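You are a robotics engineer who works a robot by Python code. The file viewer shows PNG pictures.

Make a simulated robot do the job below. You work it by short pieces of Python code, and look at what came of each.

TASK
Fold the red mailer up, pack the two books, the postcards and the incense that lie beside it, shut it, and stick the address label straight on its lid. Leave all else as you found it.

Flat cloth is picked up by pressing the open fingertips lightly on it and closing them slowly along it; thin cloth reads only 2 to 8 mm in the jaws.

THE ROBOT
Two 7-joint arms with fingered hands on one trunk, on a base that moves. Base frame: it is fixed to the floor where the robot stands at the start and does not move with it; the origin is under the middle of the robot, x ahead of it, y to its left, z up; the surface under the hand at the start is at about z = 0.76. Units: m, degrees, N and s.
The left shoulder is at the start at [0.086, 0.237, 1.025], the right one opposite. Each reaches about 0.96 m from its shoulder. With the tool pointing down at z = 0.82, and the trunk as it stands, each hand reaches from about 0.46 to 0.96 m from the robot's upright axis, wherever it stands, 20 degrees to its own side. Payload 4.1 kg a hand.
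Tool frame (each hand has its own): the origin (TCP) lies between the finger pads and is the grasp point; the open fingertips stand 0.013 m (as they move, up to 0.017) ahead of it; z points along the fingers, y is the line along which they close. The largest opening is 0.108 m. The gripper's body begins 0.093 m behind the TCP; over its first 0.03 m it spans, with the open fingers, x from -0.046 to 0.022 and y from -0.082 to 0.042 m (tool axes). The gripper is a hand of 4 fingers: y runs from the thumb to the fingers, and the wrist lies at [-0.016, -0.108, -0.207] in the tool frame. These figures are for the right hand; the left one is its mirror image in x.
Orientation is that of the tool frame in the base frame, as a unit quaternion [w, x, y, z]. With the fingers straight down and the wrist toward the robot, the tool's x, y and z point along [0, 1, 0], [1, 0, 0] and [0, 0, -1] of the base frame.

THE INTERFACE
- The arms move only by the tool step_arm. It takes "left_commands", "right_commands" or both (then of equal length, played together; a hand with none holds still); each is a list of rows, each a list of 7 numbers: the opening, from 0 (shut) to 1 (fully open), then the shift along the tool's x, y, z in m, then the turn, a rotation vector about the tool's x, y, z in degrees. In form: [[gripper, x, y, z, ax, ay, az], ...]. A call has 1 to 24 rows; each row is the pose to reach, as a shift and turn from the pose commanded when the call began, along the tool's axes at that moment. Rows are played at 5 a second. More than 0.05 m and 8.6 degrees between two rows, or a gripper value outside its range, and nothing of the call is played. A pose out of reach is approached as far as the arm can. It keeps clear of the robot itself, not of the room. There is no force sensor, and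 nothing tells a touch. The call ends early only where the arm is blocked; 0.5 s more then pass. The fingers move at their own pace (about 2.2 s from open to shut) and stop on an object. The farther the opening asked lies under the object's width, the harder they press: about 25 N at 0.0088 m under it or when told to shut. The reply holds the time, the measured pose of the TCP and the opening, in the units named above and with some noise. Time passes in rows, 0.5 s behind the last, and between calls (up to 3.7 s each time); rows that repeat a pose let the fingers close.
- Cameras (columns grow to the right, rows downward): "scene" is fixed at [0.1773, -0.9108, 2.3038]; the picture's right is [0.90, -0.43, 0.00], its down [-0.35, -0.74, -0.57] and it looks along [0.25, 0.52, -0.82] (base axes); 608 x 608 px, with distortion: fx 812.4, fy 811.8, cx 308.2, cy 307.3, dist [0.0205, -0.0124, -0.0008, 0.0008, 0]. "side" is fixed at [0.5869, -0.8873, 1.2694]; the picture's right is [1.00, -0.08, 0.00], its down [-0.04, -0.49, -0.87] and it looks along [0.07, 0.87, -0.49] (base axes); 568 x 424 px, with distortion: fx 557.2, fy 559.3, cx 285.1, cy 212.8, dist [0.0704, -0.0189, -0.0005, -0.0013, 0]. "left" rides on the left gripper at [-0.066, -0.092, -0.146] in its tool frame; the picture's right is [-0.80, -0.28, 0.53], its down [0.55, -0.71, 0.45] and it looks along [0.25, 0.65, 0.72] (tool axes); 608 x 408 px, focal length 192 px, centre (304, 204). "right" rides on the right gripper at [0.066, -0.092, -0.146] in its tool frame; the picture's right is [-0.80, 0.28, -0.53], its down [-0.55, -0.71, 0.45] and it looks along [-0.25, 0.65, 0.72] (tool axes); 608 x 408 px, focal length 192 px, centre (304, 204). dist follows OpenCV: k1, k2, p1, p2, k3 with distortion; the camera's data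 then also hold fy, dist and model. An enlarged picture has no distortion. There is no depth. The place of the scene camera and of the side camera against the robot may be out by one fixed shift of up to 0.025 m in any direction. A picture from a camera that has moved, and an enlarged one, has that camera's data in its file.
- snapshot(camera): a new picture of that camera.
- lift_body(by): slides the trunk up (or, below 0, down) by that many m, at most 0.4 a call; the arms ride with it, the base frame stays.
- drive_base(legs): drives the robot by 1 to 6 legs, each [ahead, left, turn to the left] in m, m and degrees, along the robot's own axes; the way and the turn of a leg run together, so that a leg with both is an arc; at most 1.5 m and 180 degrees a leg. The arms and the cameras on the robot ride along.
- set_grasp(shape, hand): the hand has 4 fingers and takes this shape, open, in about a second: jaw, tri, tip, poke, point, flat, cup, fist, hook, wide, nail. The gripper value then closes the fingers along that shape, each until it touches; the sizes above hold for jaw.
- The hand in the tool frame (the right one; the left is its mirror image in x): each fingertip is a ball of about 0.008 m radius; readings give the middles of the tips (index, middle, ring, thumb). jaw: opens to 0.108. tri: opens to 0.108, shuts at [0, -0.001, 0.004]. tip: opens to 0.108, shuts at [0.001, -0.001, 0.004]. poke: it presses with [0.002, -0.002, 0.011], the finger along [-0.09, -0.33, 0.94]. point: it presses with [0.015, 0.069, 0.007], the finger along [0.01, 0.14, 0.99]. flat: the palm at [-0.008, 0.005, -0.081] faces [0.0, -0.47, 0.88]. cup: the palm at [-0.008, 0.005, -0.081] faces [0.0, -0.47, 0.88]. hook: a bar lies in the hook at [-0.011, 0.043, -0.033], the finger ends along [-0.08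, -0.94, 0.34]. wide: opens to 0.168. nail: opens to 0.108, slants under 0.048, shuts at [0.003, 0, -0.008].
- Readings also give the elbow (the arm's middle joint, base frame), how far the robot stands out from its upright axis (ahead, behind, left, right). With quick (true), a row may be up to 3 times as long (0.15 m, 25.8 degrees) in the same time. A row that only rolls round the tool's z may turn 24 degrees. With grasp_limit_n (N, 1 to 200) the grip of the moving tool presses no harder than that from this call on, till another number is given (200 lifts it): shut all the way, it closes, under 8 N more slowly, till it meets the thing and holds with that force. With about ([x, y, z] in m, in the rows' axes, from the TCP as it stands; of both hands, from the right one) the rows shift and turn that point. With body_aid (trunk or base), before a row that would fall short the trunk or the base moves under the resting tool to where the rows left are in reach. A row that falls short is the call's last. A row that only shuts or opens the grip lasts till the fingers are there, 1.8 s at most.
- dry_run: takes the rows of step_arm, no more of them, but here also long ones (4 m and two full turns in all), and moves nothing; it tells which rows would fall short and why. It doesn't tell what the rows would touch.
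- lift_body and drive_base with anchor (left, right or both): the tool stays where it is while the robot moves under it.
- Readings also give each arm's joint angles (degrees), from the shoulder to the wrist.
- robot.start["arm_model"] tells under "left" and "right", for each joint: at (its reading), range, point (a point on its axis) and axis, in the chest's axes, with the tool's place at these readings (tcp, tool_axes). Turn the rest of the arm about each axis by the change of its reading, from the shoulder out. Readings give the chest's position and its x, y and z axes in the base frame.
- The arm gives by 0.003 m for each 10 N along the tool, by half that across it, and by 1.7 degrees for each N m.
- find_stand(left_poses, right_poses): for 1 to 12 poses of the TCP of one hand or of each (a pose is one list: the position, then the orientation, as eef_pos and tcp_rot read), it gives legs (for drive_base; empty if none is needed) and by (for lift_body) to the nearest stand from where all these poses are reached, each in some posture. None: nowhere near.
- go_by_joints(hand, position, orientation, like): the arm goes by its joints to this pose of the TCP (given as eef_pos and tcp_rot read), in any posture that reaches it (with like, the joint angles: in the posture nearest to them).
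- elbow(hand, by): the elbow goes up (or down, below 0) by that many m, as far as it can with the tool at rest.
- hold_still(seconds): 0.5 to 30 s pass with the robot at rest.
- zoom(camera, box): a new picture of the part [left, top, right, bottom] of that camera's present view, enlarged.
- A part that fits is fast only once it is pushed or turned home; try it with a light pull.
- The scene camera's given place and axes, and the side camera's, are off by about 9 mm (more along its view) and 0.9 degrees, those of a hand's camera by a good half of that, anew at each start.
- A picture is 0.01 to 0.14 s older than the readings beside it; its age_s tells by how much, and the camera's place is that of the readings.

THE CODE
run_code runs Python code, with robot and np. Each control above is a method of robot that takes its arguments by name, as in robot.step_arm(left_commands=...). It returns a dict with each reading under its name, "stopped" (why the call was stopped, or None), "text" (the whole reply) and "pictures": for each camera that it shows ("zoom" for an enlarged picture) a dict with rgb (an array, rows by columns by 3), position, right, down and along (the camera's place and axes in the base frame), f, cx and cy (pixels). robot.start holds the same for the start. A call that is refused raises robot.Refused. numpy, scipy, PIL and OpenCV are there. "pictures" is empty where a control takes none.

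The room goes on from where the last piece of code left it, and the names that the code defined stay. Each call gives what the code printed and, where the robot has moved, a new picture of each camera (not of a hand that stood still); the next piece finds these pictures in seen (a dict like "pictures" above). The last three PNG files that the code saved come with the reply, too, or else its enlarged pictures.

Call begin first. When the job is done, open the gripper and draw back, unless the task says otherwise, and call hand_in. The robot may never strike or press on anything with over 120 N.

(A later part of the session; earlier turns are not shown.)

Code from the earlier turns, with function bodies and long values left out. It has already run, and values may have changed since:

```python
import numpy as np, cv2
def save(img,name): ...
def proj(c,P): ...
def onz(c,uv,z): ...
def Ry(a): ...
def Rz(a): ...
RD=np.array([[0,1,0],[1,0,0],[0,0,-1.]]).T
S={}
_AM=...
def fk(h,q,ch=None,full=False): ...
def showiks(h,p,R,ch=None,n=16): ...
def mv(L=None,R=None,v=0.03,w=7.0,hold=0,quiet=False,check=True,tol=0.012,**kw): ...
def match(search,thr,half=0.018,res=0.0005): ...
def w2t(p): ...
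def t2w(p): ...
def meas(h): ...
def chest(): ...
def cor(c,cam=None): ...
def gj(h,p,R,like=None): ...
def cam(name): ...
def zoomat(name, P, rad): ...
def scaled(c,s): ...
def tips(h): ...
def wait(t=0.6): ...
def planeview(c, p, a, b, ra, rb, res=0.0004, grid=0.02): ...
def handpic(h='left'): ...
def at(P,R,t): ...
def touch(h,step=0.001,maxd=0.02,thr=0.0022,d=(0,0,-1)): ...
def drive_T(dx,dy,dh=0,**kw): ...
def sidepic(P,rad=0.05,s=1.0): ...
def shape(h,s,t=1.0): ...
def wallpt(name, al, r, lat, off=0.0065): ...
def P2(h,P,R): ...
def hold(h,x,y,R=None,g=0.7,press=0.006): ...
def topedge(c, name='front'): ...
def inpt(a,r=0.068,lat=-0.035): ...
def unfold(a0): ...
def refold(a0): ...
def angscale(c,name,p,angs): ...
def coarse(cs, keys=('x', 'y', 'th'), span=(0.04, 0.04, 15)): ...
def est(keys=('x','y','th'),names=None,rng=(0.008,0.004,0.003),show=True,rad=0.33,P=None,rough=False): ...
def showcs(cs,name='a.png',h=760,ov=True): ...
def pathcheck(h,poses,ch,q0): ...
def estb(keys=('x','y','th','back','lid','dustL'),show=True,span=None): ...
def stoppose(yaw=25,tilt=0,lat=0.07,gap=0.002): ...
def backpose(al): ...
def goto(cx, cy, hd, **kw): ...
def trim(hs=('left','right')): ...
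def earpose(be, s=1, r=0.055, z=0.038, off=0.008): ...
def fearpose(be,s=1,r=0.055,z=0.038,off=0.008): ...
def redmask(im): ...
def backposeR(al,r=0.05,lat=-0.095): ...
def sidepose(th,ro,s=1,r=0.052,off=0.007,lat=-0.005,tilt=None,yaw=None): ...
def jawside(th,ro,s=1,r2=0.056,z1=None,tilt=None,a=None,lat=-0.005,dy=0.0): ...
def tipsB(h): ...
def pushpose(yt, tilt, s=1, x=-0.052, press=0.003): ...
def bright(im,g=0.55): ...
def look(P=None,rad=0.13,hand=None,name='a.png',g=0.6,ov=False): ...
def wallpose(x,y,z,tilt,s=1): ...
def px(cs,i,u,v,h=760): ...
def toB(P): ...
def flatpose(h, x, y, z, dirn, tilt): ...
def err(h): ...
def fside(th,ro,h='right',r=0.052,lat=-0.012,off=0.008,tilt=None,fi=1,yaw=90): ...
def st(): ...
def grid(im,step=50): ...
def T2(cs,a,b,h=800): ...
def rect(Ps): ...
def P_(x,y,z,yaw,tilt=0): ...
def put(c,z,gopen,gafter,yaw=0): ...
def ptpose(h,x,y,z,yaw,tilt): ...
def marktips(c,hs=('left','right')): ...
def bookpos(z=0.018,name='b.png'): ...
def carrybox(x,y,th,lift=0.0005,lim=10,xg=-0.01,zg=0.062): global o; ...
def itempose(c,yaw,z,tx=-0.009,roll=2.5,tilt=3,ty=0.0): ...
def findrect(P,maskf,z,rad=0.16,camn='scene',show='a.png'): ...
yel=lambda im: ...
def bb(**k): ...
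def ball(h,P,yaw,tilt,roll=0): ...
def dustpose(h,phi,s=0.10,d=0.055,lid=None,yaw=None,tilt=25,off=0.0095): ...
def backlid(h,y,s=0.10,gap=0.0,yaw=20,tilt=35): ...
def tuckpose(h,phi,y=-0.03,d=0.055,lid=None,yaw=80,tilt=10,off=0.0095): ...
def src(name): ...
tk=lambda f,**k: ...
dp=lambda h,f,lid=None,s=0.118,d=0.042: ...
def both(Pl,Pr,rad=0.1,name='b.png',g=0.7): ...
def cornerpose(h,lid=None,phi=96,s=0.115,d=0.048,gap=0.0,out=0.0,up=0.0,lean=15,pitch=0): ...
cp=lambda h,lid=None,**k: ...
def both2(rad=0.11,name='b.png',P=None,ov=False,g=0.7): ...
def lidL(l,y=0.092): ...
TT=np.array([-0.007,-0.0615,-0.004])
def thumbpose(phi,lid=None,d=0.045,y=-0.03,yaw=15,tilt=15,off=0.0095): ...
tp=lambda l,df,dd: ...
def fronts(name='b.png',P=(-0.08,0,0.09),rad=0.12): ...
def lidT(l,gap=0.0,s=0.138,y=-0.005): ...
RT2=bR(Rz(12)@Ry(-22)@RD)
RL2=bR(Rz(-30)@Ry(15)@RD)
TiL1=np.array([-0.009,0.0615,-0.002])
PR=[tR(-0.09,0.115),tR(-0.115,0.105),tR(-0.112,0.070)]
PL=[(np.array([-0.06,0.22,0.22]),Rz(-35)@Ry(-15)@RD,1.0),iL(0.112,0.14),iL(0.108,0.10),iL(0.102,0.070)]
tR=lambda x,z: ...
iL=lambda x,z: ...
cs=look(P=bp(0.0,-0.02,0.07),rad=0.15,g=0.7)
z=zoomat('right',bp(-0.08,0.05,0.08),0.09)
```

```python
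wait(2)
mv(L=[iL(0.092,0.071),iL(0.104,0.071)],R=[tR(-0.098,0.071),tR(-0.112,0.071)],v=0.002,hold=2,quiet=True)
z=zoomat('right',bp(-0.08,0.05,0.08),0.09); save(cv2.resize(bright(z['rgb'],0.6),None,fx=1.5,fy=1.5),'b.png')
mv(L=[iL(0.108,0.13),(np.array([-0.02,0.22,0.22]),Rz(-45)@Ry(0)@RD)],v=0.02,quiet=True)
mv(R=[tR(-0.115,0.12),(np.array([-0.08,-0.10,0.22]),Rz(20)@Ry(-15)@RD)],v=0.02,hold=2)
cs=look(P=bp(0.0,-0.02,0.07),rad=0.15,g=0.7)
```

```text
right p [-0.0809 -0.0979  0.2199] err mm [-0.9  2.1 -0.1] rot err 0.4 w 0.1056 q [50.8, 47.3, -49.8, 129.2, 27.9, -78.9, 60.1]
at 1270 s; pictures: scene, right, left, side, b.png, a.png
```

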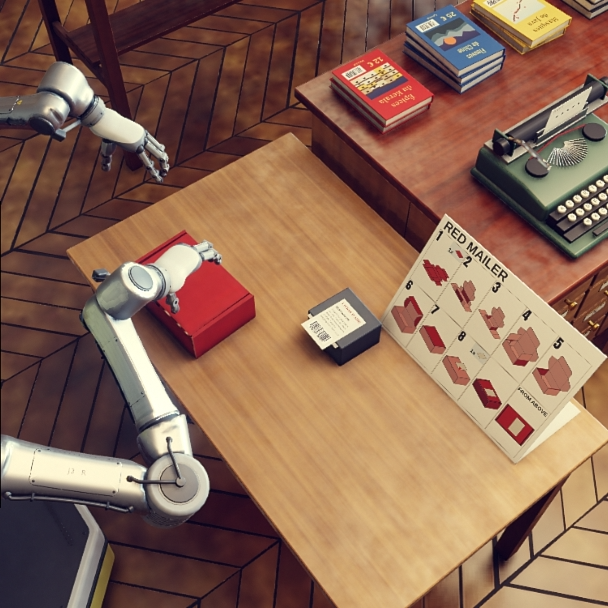

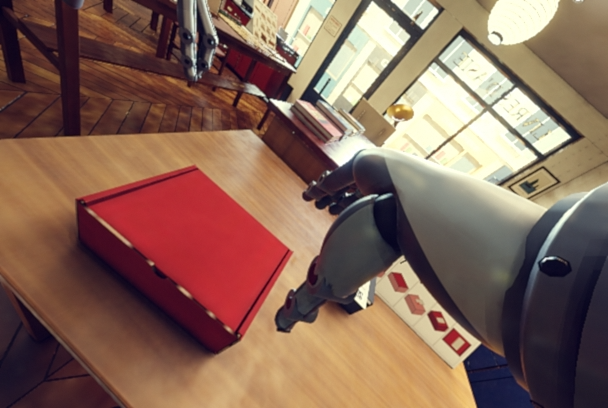

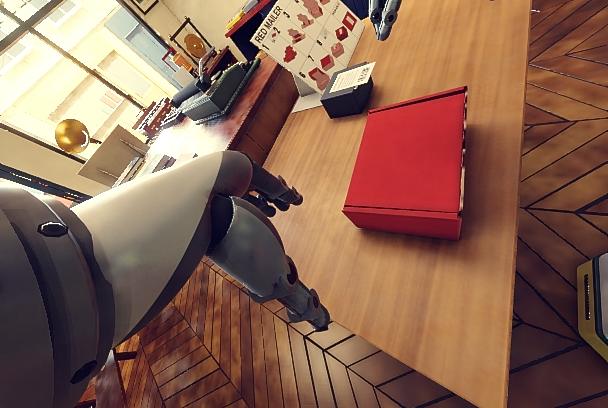

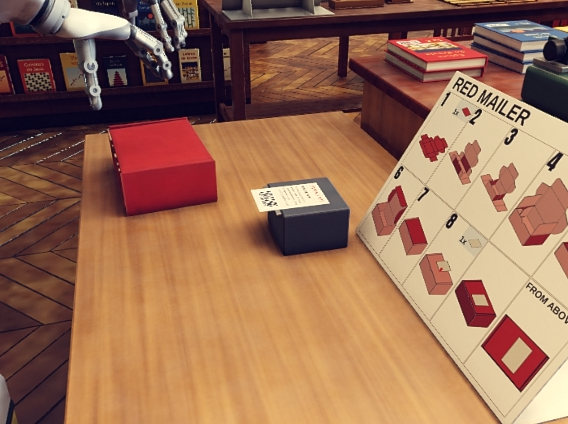

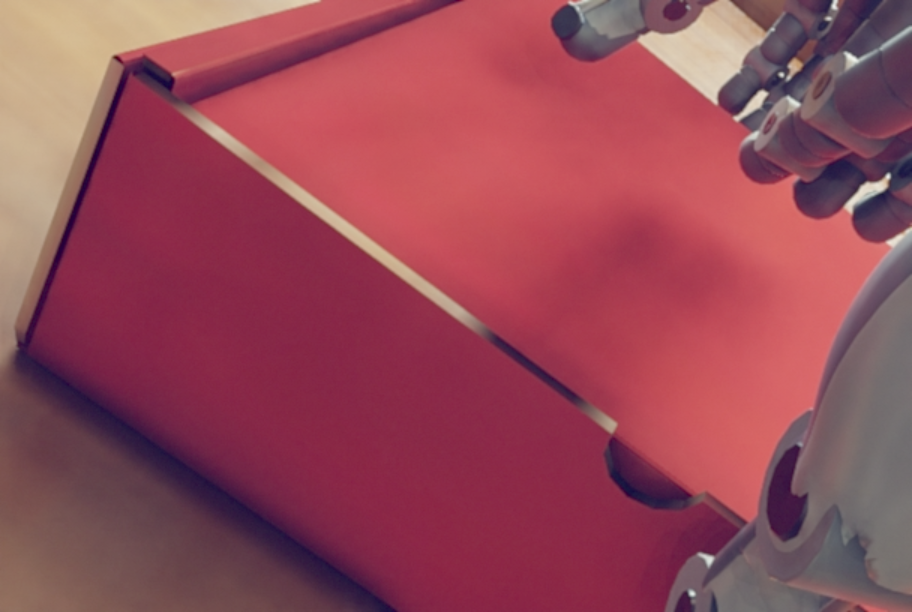

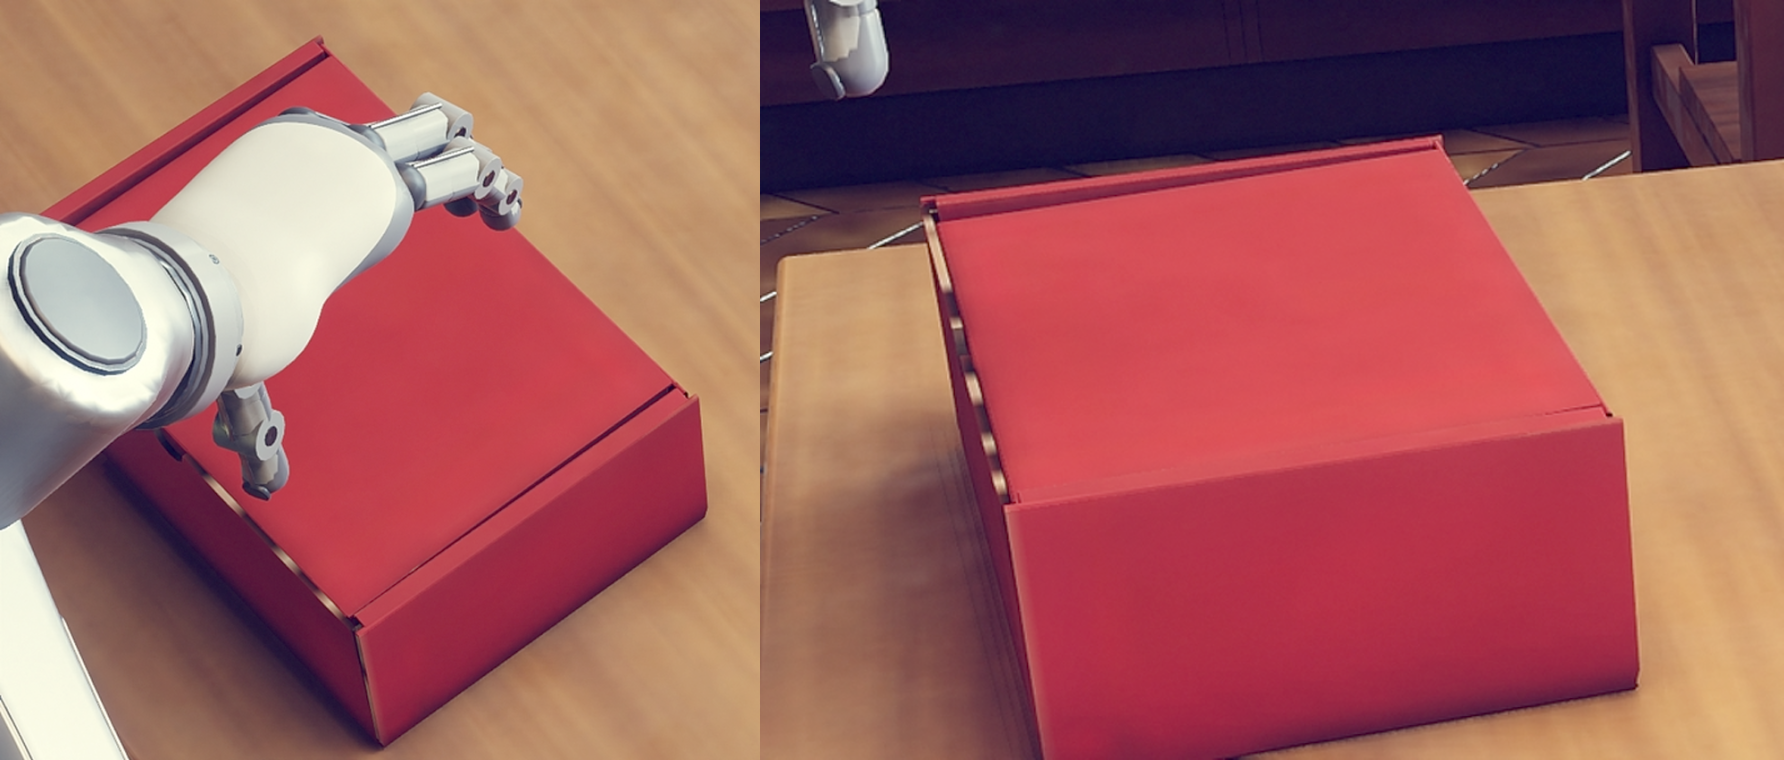

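```python
B.update(front=90,back=89.5,lid=91.5,tuck=90,dustL=90,dustR=90)
cs=look(P=np.array([0.15,-0.275,0.06]),rad=0.10,g=0.9,name='a.png')
z=robot.zoom(camera='side',box=[400,200,568,400])['pictures']['zoom']['rgb']; z2=robot.zoom(camera='scene',box=[430,330,560,460])['pictures']['zoom']['rgb']
save(np.hstack([cv2.resize(z,(int(800*z.shape[1]/z.shape[0]),800)),cv2.resize(z2,(800,800))]),'b.png')
for n in ['zoomat','topview','rect','tri','px','T2','onz']:
    print(src(n)[1])
```

```text
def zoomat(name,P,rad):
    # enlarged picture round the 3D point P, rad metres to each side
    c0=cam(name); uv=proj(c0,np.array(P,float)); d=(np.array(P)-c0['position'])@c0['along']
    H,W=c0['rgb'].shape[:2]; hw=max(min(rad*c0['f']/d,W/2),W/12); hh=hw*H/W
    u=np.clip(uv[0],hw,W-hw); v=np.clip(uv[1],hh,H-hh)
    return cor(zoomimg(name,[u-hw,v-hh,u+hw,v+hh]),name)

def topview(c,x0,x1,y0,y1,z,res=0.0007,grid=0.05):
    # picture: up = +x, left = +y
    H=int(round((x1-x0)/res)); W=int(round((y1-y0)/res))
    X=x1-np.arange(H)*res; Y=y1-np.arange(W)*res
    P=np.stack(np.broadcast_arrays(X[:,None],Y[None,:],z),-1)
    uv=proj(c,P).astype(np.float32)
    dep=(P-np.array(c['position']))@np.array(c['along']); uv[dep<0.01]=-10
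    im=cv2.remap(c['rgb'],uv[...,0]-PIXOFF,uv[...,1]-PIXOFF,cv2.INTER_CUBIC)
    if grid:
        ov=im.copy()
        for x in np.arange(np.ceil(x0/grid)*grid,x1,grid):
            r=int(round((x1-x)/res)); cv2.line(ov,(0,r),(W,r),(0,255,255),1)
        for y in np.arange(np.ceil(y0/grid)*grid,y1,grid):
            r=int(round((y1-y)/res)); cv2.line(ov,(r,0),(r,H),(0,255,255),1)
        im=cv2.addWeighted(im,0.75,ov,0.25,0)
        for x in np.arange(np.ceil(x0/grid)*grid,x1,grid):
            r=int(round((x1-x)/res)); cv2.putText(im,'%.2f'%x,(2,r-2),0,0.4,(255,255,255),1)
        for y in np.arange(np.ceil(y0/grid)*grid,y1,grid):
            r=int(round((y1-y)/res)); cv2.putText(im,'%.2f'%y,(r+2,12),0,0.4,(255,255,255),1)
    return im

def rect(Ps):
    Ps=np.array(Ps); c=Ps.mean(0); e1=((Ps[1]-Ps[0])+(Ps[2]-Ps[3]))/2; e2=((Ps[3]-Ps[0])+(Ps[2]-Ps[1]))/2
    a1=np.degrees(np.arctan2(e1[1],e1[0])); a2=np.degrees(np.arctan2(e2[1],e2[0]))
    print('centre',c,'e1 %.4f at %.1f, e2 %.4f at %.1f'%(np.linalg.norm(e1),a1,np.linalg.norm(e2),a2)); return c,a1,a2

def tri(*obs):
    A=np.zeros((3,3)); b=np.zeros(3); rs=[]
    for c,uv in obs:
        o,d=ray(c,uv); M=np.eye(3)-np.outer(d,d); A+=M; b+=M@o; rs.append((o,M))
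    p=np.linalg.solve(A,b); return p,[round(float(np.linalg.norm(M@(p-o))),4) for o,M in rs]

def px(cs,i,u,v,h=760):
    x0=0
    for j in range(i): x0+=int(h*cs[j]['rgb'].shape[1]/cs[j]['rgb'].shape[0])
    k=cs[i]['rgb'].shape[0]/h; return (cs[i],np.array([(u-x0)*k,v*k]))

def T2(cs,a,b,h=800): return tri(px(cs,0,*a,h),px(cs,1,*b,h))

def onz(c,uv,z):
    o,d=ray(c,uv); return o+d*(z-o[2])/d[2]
at 1270 s; pictures: a.png, b.png
```

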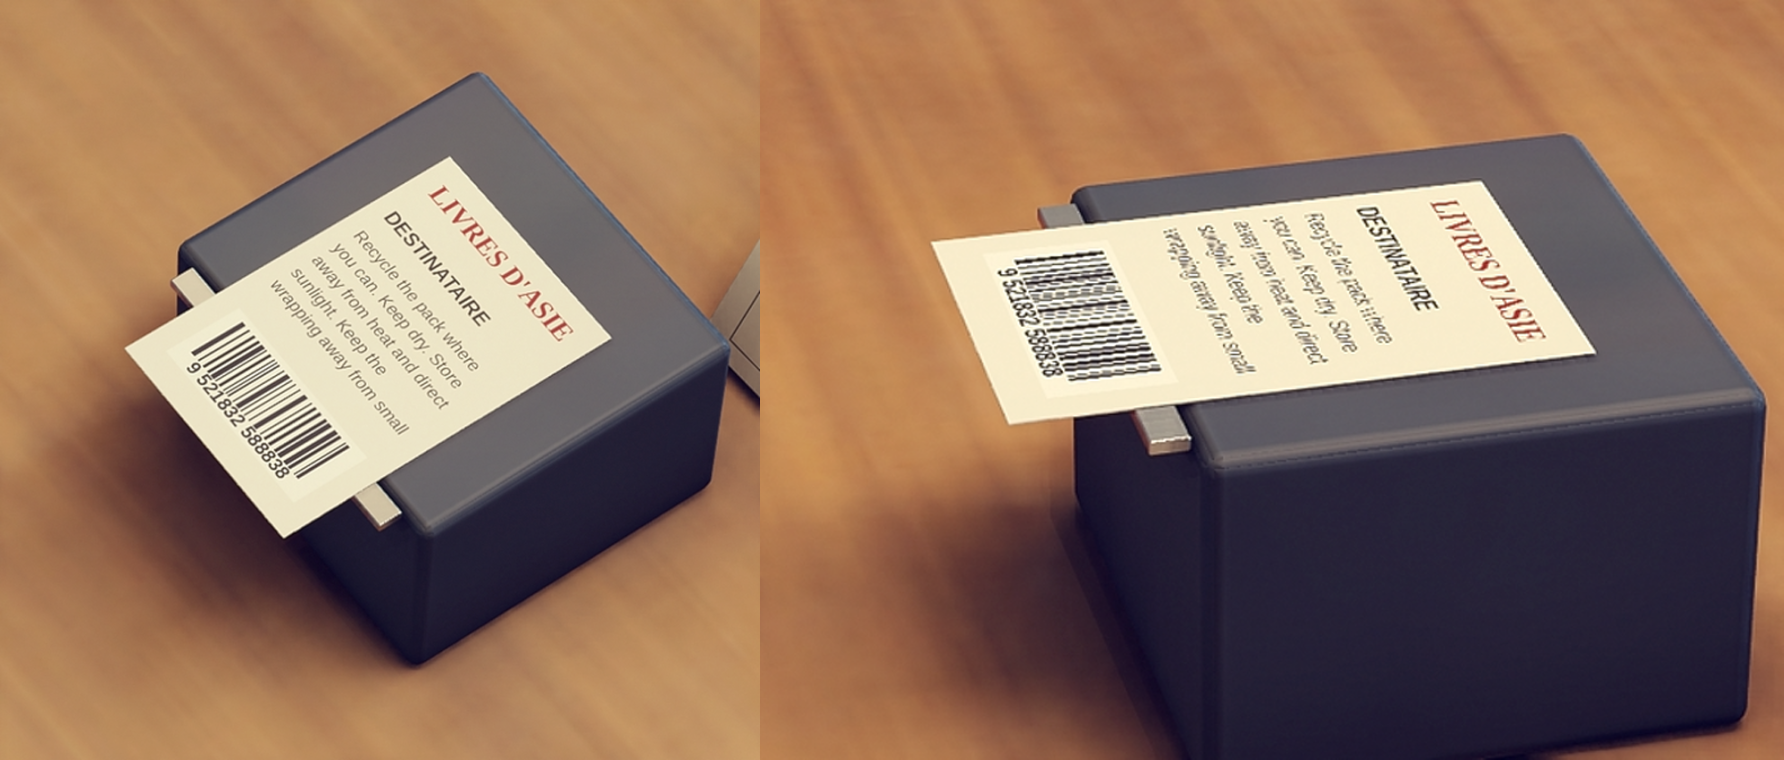

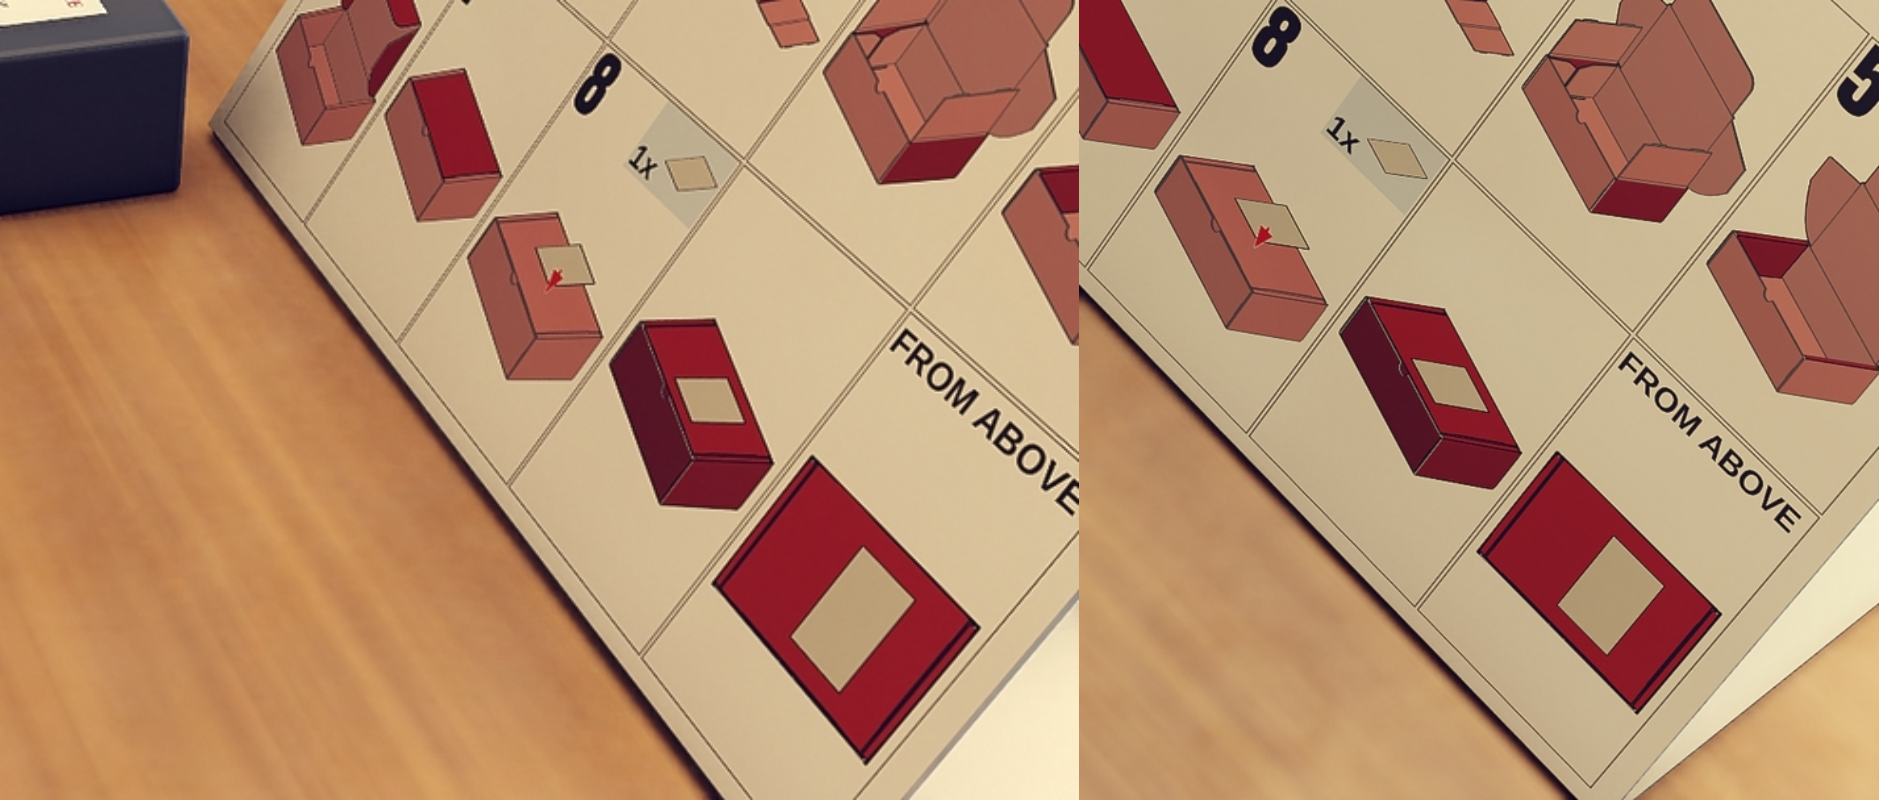

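```python
obs={'FL':((124,348),(931,242)),'BL':((451,156),(1481,181)),'BR':((611,338),(1596,353)),'FR':((285,539),(1009,424)),
 'barR_f':((381,524),(1149,443)),'barR_b':((401,513),(1191,440)),'barL_f':((171,279),(1038,208)),'barL_b':((190,268),(1078,204)),
 'prFRtop':((428,532),(1215,465)),'prBRtop':((728,343),(1760,395)),'prBRbot':((710,484),(1741,720))}
LP={}
for k,(a,b) in obs.items():
    LP[k],r=T2(cs,a,b,760); print(k,np.round(LP[k],4),r)
rect([LP[k] for k in ('FR','BR','BL','FL')])
```

```text
FL [ 0.0921 -0.2316  0.0769] [0.0, 0.0]
BL [ 0.206  -0.2358  0.0771] [0.0003, 0.0003]
BR [ 0.2034 -0.3113  0.0769] [0.0, 0.0]
FR [ 0.0895 -0.3084  0.0773] [0.0, 0.0]
barR_f [ 0.1136 -0.32    0.0761] [0.0005, 0.0005]
barR_b [ 0.1211 -0.3201  0.0754] [0.0001, 0.0001]
barL_f [ 0.1169 -0.2205  0.0758] [0.0002, 0.0002]
barL_b [ 0.1245 -0.2204  0.0752] [0.0006, 0.0006]
prFRtop [ 0.1233 -0.3291  0.0748] [0.0001, 0.0001]
prBRtop [ 0.2292 -0.3313  0.0747] [0.0003, 0.0003]
prBRbot [ 0.2283 -0.3338  0.0037] [0.0001, 0.0001]
centre [ 0.1477 -0.2718  0.0771] e1 0.1139 at -1.8, e2 0.0762 at 88.1
at 1270 s; pictures: none, as the robot has not moved
```

```python
RU=np.array([[0,0,1.],[-1,0,0],[0,-1,0]])  # columns: tool x=-y, tool y=-z, tool z=+x
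print(RU.T,np.linalg.det(RU))
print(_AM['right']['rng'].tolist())
pP,RP=np.array([0.105,-0.270,0.077]),Rz(-1.8)@RU
o1=showiks('right',pP,RP); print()
pQ,RQ=bp(-0.045,0,0.125),bR(Ry(20)@RU)
o2=showiks('right',pQ,RQ)
print(src('showiks')[1])
```

```text
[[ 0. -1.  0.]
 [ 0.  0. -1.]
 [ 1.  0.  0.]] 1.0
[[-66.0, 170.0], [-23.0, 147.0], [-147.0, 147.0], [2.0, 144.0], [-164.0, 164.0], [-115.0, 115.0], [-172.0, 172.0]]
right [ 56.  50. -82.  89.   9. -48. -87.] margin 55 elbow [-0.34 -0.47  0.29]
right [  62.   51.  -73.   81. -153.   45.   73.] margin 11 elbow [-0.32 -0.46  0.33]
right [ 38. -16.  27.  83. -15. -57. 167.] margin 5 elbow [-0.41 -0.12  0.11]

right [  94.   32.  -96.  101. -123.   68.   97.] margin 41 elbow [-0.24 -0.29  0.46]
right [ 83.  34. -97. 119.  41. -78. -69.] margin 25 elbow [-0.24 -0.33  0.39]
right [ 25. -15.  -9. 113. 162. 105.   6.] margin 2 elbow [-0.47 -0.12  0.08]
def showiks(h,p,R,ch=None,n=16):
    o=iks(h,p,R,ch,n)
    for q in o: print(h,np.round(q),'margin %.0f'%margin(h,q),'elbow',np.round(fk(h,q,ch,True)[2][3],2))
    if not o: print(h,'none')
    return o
at 1270 s; pictures: none, as the robot has not moved
```

```python
mv(R=[(np.array([-0.02,-0.28,0.27]),Rz(10)@Ry(-40)@RD,0.28)],v=0.025,quiet=True)
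p1,R1=np.array([-0.01,-0.30,0.20]),Ry(10)@RU
o1=showiks('right',p1,R1)
qa=np.array(S['right_joint angles']); qb=min(o1,key=lambda q:np.abs(q-np.array([60,50,-82,105,15,-55,-85])).sum())
print(qa,np.round(qb))
for t in np.linspace(0,1,7):
    p,R=fk('right',qa+(qb-qa)*t,chest()); print(np.round(p,3),np.round(p+R@[0.066,-0.092,-0.146],3))
```

```text
right [  69.   72.  -70.  108. -129.   58.   64.] margin 35 elbow [-0.39 -0.54  0.43]
right [ 60.  71. -74. 123.  33. -63. -98.] margin 21 elbow [-0.4  -0.55  0.39]
right [ 39. -14.  23. 113. -15. -99. 163.] margin 9 elbow [-0.4  -0.13  0.12]
[ 29.   59.7 -31.2 123.5   6.5 -50.2  61.4] [ 60.  71. -74. 123.  33. -63. -98.]
[-0.023 -0.277  0.273] [-0.197 -0.241  0.324]
[-0.022 -0.274  0.248] [-0.201 -0.246  0.284]
[-0.019 -0.278  0.232] [-0.202 -0.27   0.259]
[-0.016 -0.285  0.222] [-0.197 -0.305  0.253]
[-0.011 -0.291  0.217] [-0.184 -0.338  0.265]
[-0.009 -0.295  0.21 ] [-0.163 -0.36   0.29 ]
[-0.01 -0.3   0.2 ] [-0.138 -0.366  0.316]
at 1272 s; pictures: scene, right, side
```

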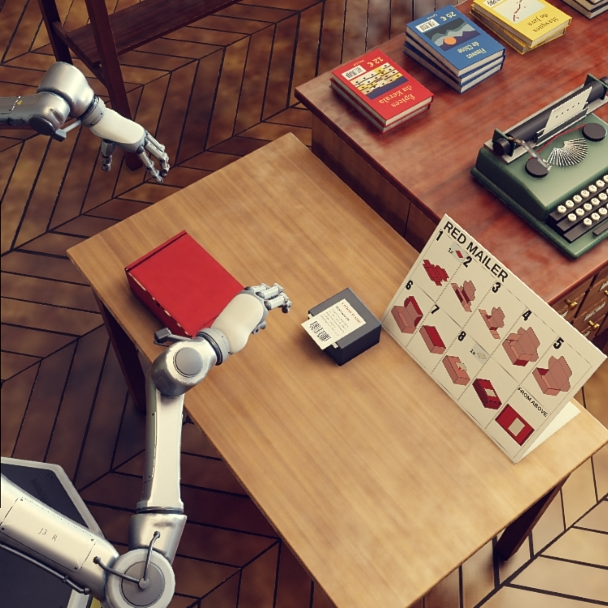

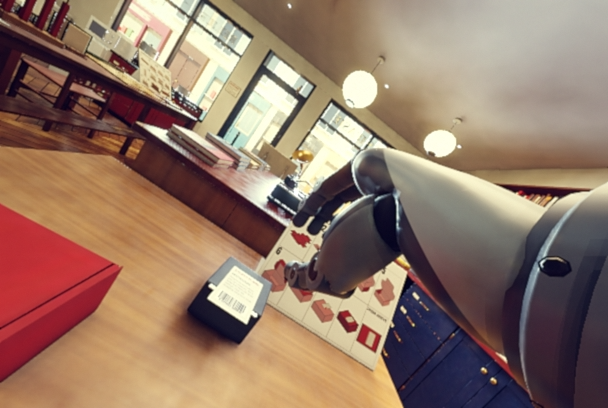

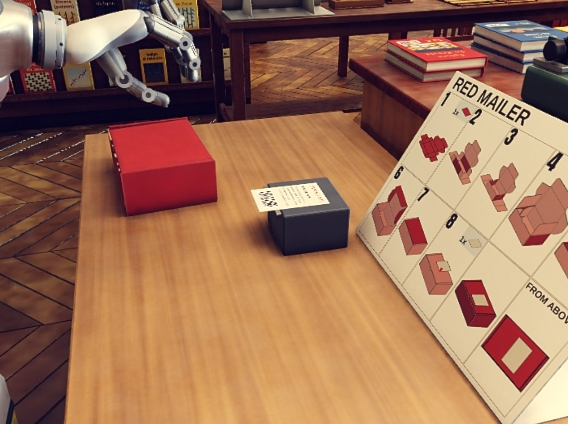

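```python
gj('right',p1,R1,like=qb); wait(0.5); trim(['right'])
mv(R=[(np.array([0.045,-0.272,0.13]),RP),(np.array([0.06,-0.269,0.09]),RP)],v=0.02,quiet=True)
mv(R=[(np.array([0.062,-0.269,0.0775]),RP)],v=0.006,hold=2); trim(['right'])
print(np.round(tips('right'),4)); print(src('marktips')[1])
cs=look(P=np.array([0.07,-0.27,0.07]),rad=0.09,g=0.85)
z=zoomat('right',np.array([0.11,-0.27,0.077]),0.09); 
im=z['rgb'].copy(); im=cv2.resize(im,None,fx=2,fy=2)
for k in ('FL','BL','BR','FR','barL_f','barR_f'):
    u,v=proj(z,LP[k])*2; cv2.circle(im,(int(u),int(v)),4,(0,255,255),1)
for t in tips('right'):
    u,v=proj(z,t)*2; cv2.circle(im,(int(u),int(v)),4,(255,0,255),1)
save(im,'b.png')
```

```text
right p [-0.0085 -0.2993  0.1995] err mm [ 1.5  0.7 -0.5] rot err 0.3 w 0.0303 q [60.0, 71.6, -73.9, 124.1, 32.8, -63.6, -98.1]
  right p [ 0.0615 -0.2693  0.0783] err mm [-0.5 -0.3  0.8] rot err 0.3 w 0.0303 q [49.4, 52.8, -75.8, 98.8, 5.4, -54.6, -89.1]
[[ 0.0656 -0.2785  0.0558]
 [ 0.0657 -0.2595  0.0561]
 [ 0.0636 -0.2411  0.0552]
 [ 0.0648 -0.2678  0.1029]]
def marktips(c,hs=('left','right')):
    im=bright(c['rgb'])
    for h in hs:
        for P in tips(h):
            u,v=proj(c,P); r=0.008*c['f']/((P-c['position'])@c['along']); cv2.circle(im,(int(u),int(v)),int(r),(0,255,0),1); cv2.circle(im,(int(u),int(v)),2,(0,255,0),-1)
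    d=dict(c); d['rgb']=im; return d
at 1282 s; pictures: scene, right, side, a.png, b.png
```

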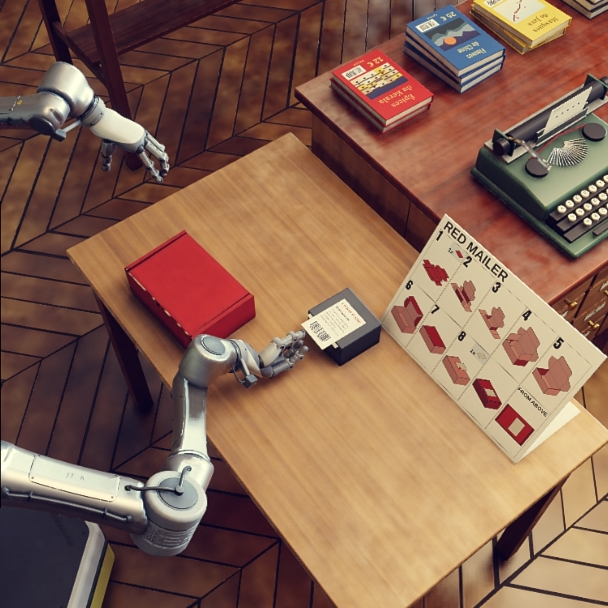

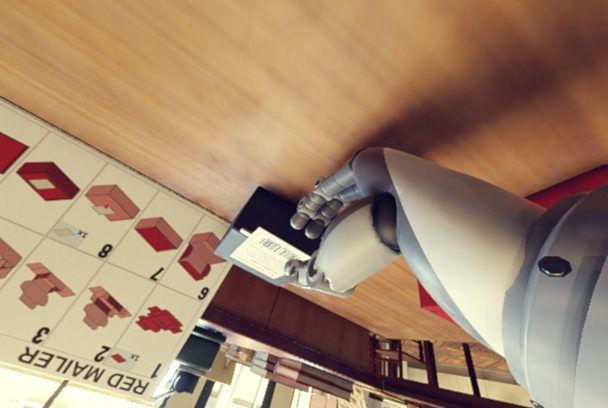

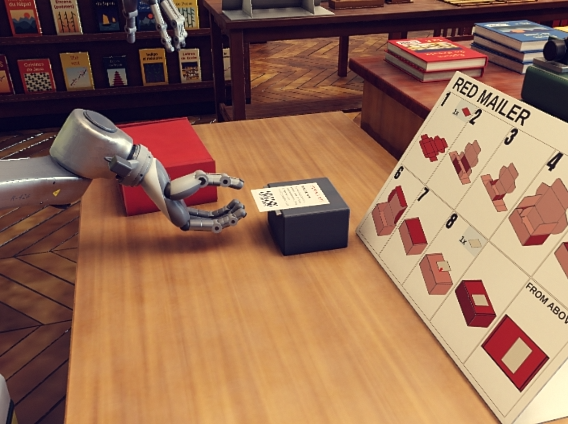

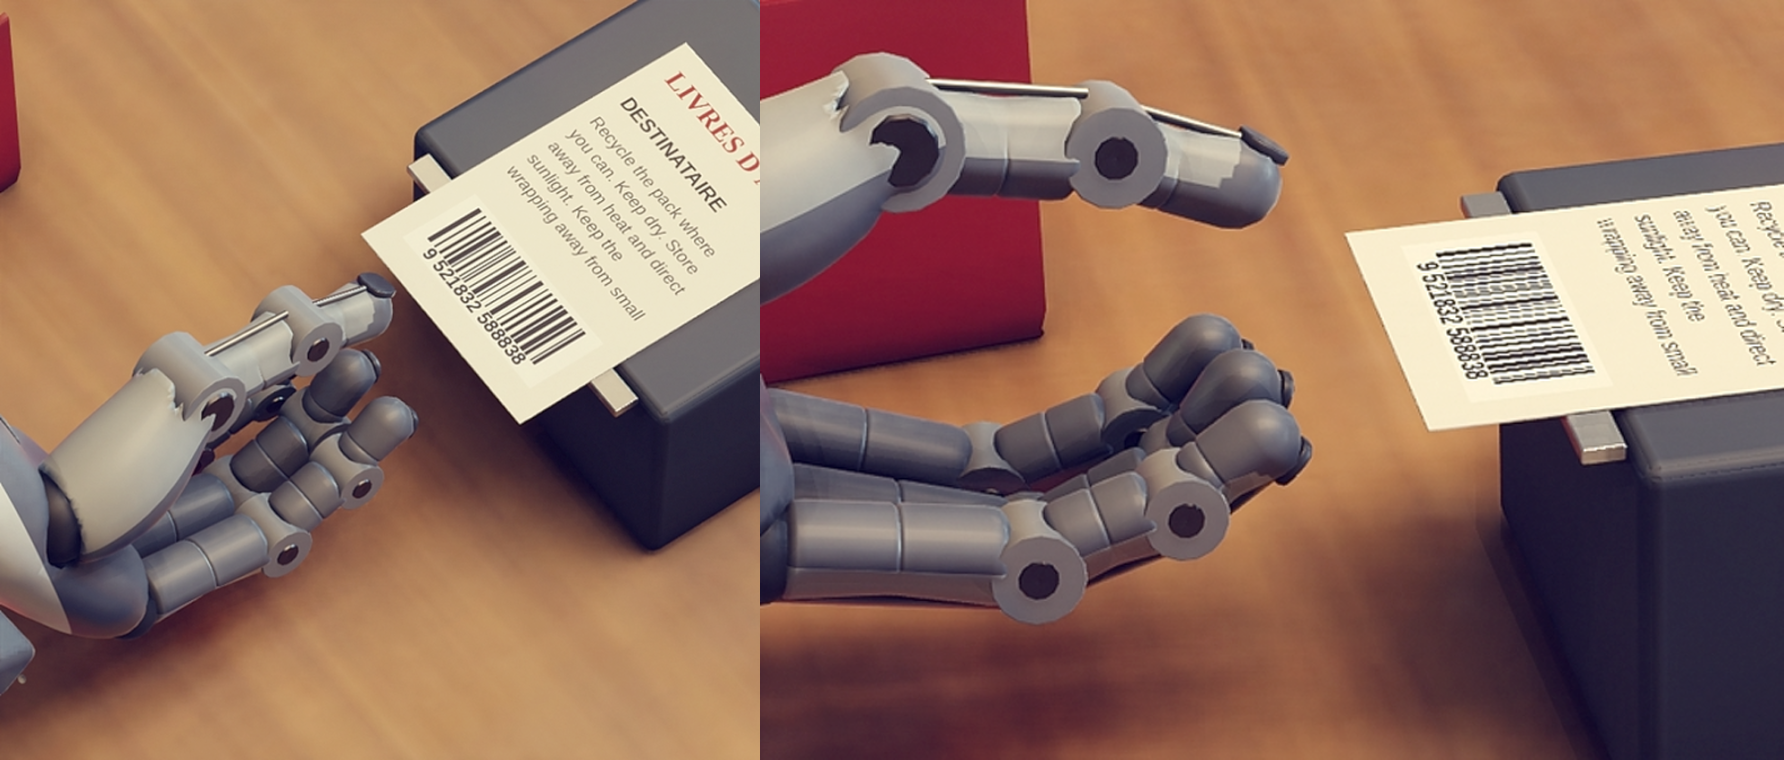

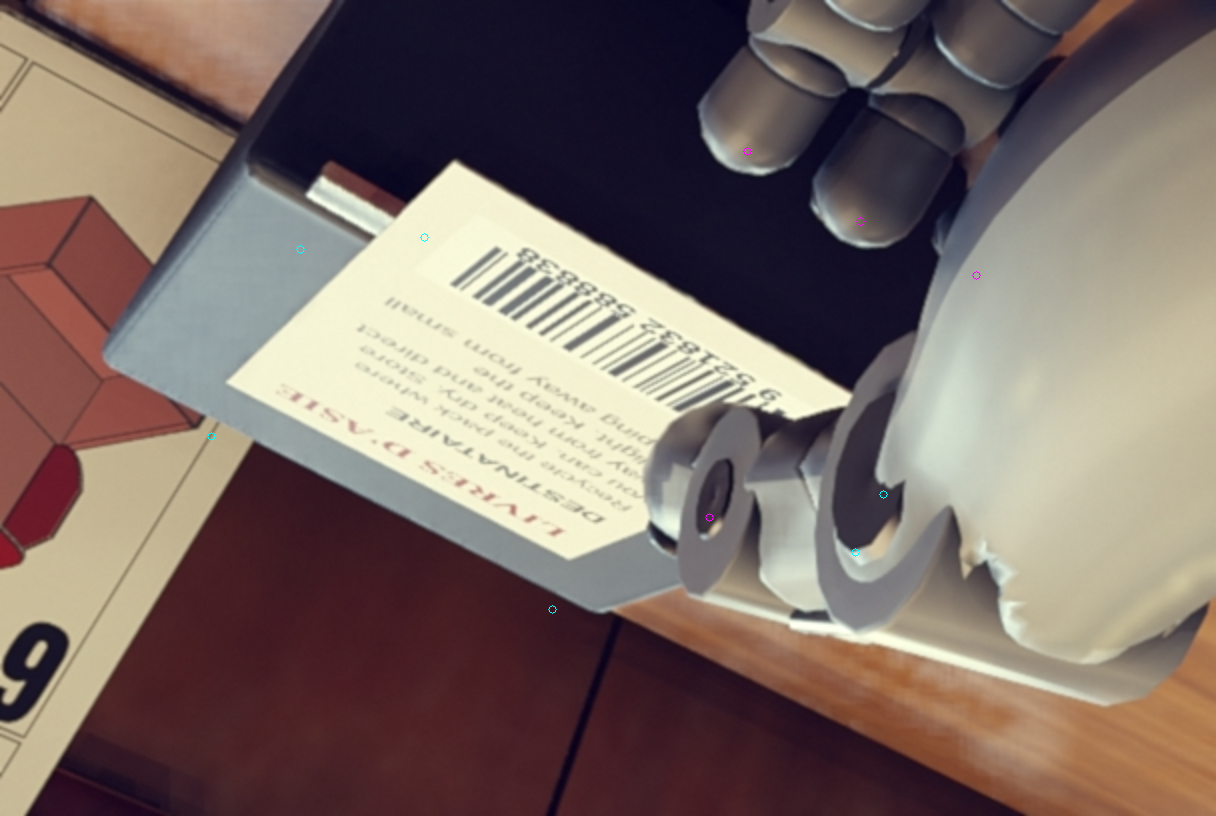

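```python
cs2=[marktips(c,('right',)) for c in cs]; showcs(cs2,'a.png',h=760,ov=False)
print(src('cor')[1]); print(src('cam')[1])
for k,uv in (('FR',(456,160)),('BR',(227,383)),('BL',(570,559))):
    uv=np.array(uv)/2; print(k,'ray on z=.077',np.round(onz(z,uv,0.077),4),'vs',np.round(LP[k],4))
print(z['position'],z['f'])
```

```text
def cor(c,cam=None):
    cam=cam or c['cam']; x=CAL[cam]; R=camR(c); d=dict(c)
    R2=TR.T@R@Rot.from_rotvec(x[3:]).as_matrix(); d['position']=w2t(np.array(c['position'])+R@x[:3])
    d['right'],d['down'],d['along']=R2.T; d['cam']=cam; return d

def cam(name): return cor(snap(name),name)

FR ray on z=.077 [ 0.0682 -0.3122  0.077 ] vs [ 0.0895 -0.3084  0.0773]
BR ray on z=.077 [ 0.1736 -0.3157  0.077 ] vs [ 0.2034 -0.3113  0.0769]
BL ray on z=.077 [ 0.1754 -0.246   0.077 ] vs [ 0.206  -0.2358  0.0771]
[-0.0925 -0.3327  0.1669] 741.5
at 1282 s; pictures: a.png
```

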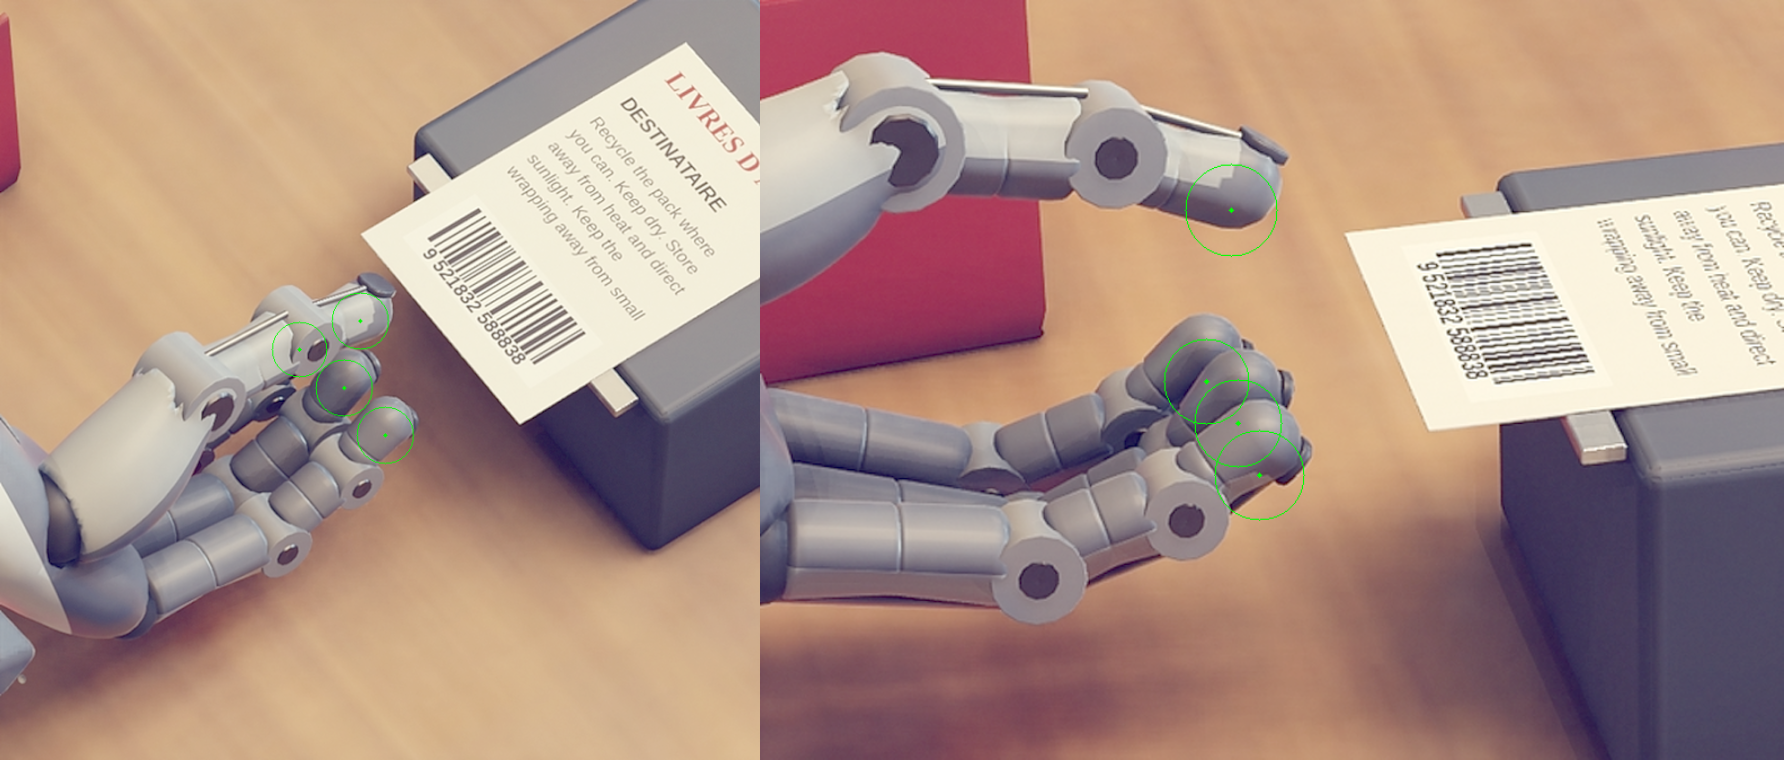

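```python
tp_=tips('right')
for i,(a,b) in ((3,((366,311),(1239,184))),(0,((388,422),(1256,441))),(1,((349,377),(1237,391)))):
    P,r=T2(cs,a,b,760); print(i,np.round(P,4),r,'camera minus robot',np.round((P-tp_[i])*1000,1))
# closer views
c1=zoomat('side',tp_[[0,3]].mean(0),0.045); c0=zoomat('scene',tp_[[0,3]].mean(0),0.045)
cc=[scaled(c0,1.4),scaled(c1,1.8)]
def mk(c,off):
    im=bright(c['rgb'],0.8).copy()
    for P in tp_+off:
        u,v=proj(c,P); r=0.008*c['f']/((P-c['position'])@c['along']); cv2.circle(im,(int(u),int(v)),int(r),(0,255,0),1)
    d=dict(c); d['rgb']=im; return d
showcs([mk(c,np.array([0.001,0,0.006])) for c in cc],'a.png',h=760,ov=False)
```

```text
3 [ 0.0659 -0.269   0.1084] [0.0, 0.0] camera minus robot [ 1.1 -1.1  5.5]
0 [ 0.0655 -0.2792  0.0634] [0.0005, 0.0005] camera minus robot [-0.2 -0.7  7.6]
1 [ 0.0657 -0.2611  0.0637] [0.0004, 0.0004] camera minus robot [ 0.  -1.6  7.6]
at 1282 s; pictures: a.png
```

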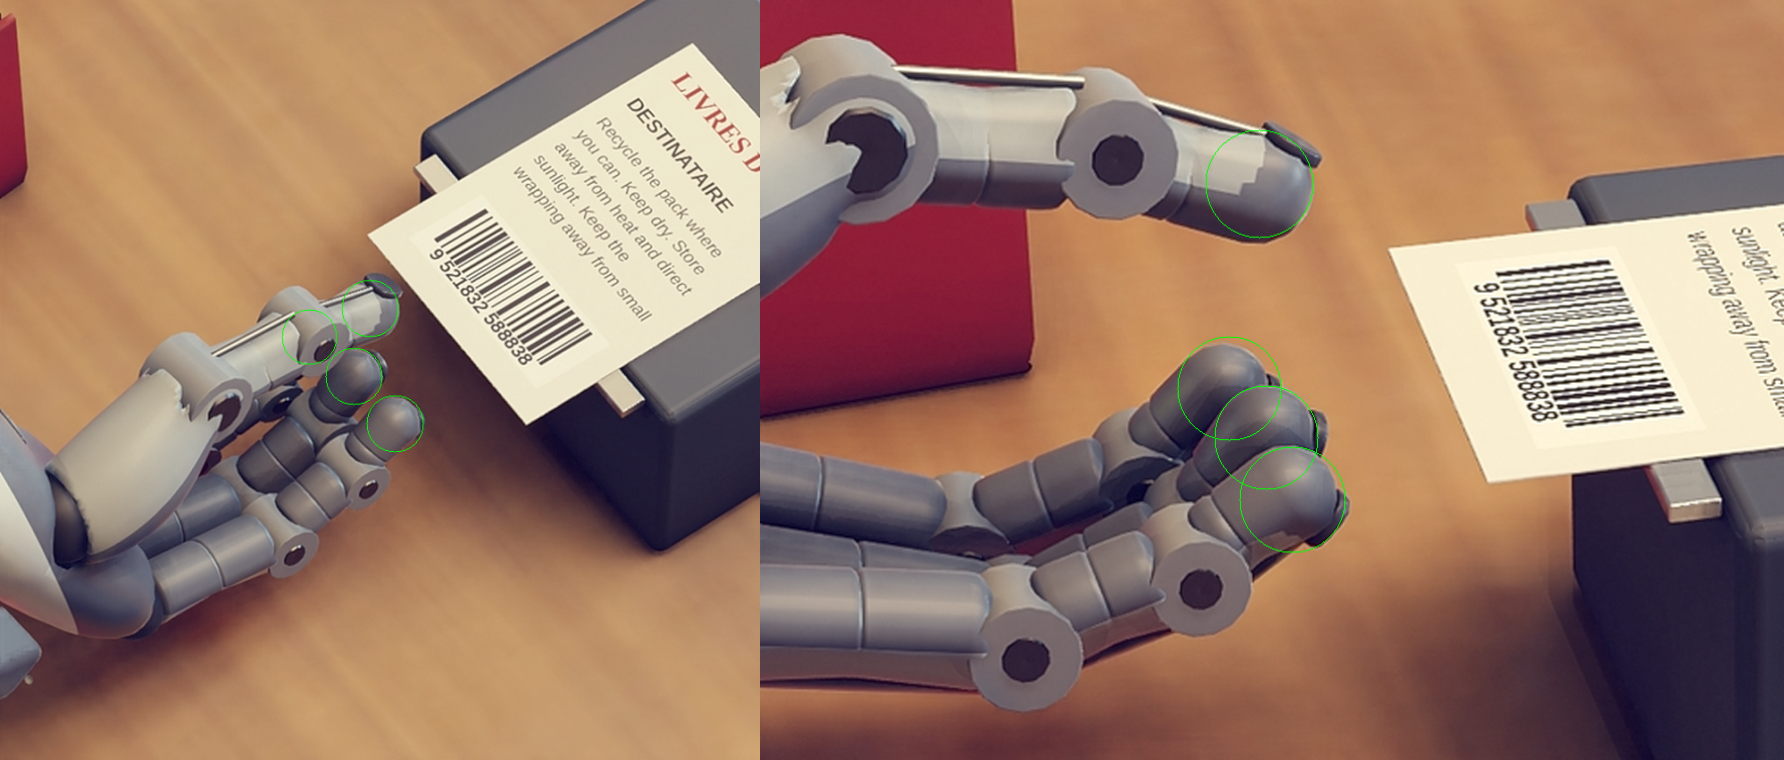

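```python
OFF=np.array([0,-0.0008,0.006])
pG=np.array([0.1003,-0.2686,0.0703])
mv(R=[(np.array([0.065,-0.2678,0.0703]),RP,0.28)],v=0.004,hold=1,quiet=True)
mv(R=[(pG,RP,0.28)],v=0.006,hold=1,quiet=True)
mv(R=[(pG,RP,0.09)],hold=4)
tp_=tips('right'); print(np.round(tp_,4))
def lab(P=(0.125,-0.27,0.077),rad=0.07,name='a.png',g=0.85,mark=False):
    cc=[scaled(zoomat('scene',np.array(P),rad),1.4),scaled(zoomat('side',np.array(P),rad),1.8)]
    ims=[]
    for c in cc:
        d=dict(c); d['rgb']=bright(c['rgb'],g).copy(); ims.append(d)
    showcs(ims,name,h=760,ov=False); return cc
cc=lab()
z=zoomat('right',meas('right')[0]+meas('right')[1]@[0,0,0.02],0.07); save(cv2.resize(z['rgb'],None,fx=1.6,fy=1.6)[::-1,::-1],'b.png')
```

```text
right p [ 0.0988 -0.2691  0.0714] err mm [-1.5 -0.5  1.1] rot err 0.4 w 0.0096 q [51.5, 49.1, -76.0, 89.9, 7.2, -49.4, -90.7]
[[ 0.1026 -0.277   0.0599]
 [ 0.1035 -0.2585  0.0598]
 [ 0.1007 -0.2404  0.0587]
 [ 0.1016 -0.2693  0.0852]]
at 1287 s; pictures: scene, right, side, a.png, b.png
```

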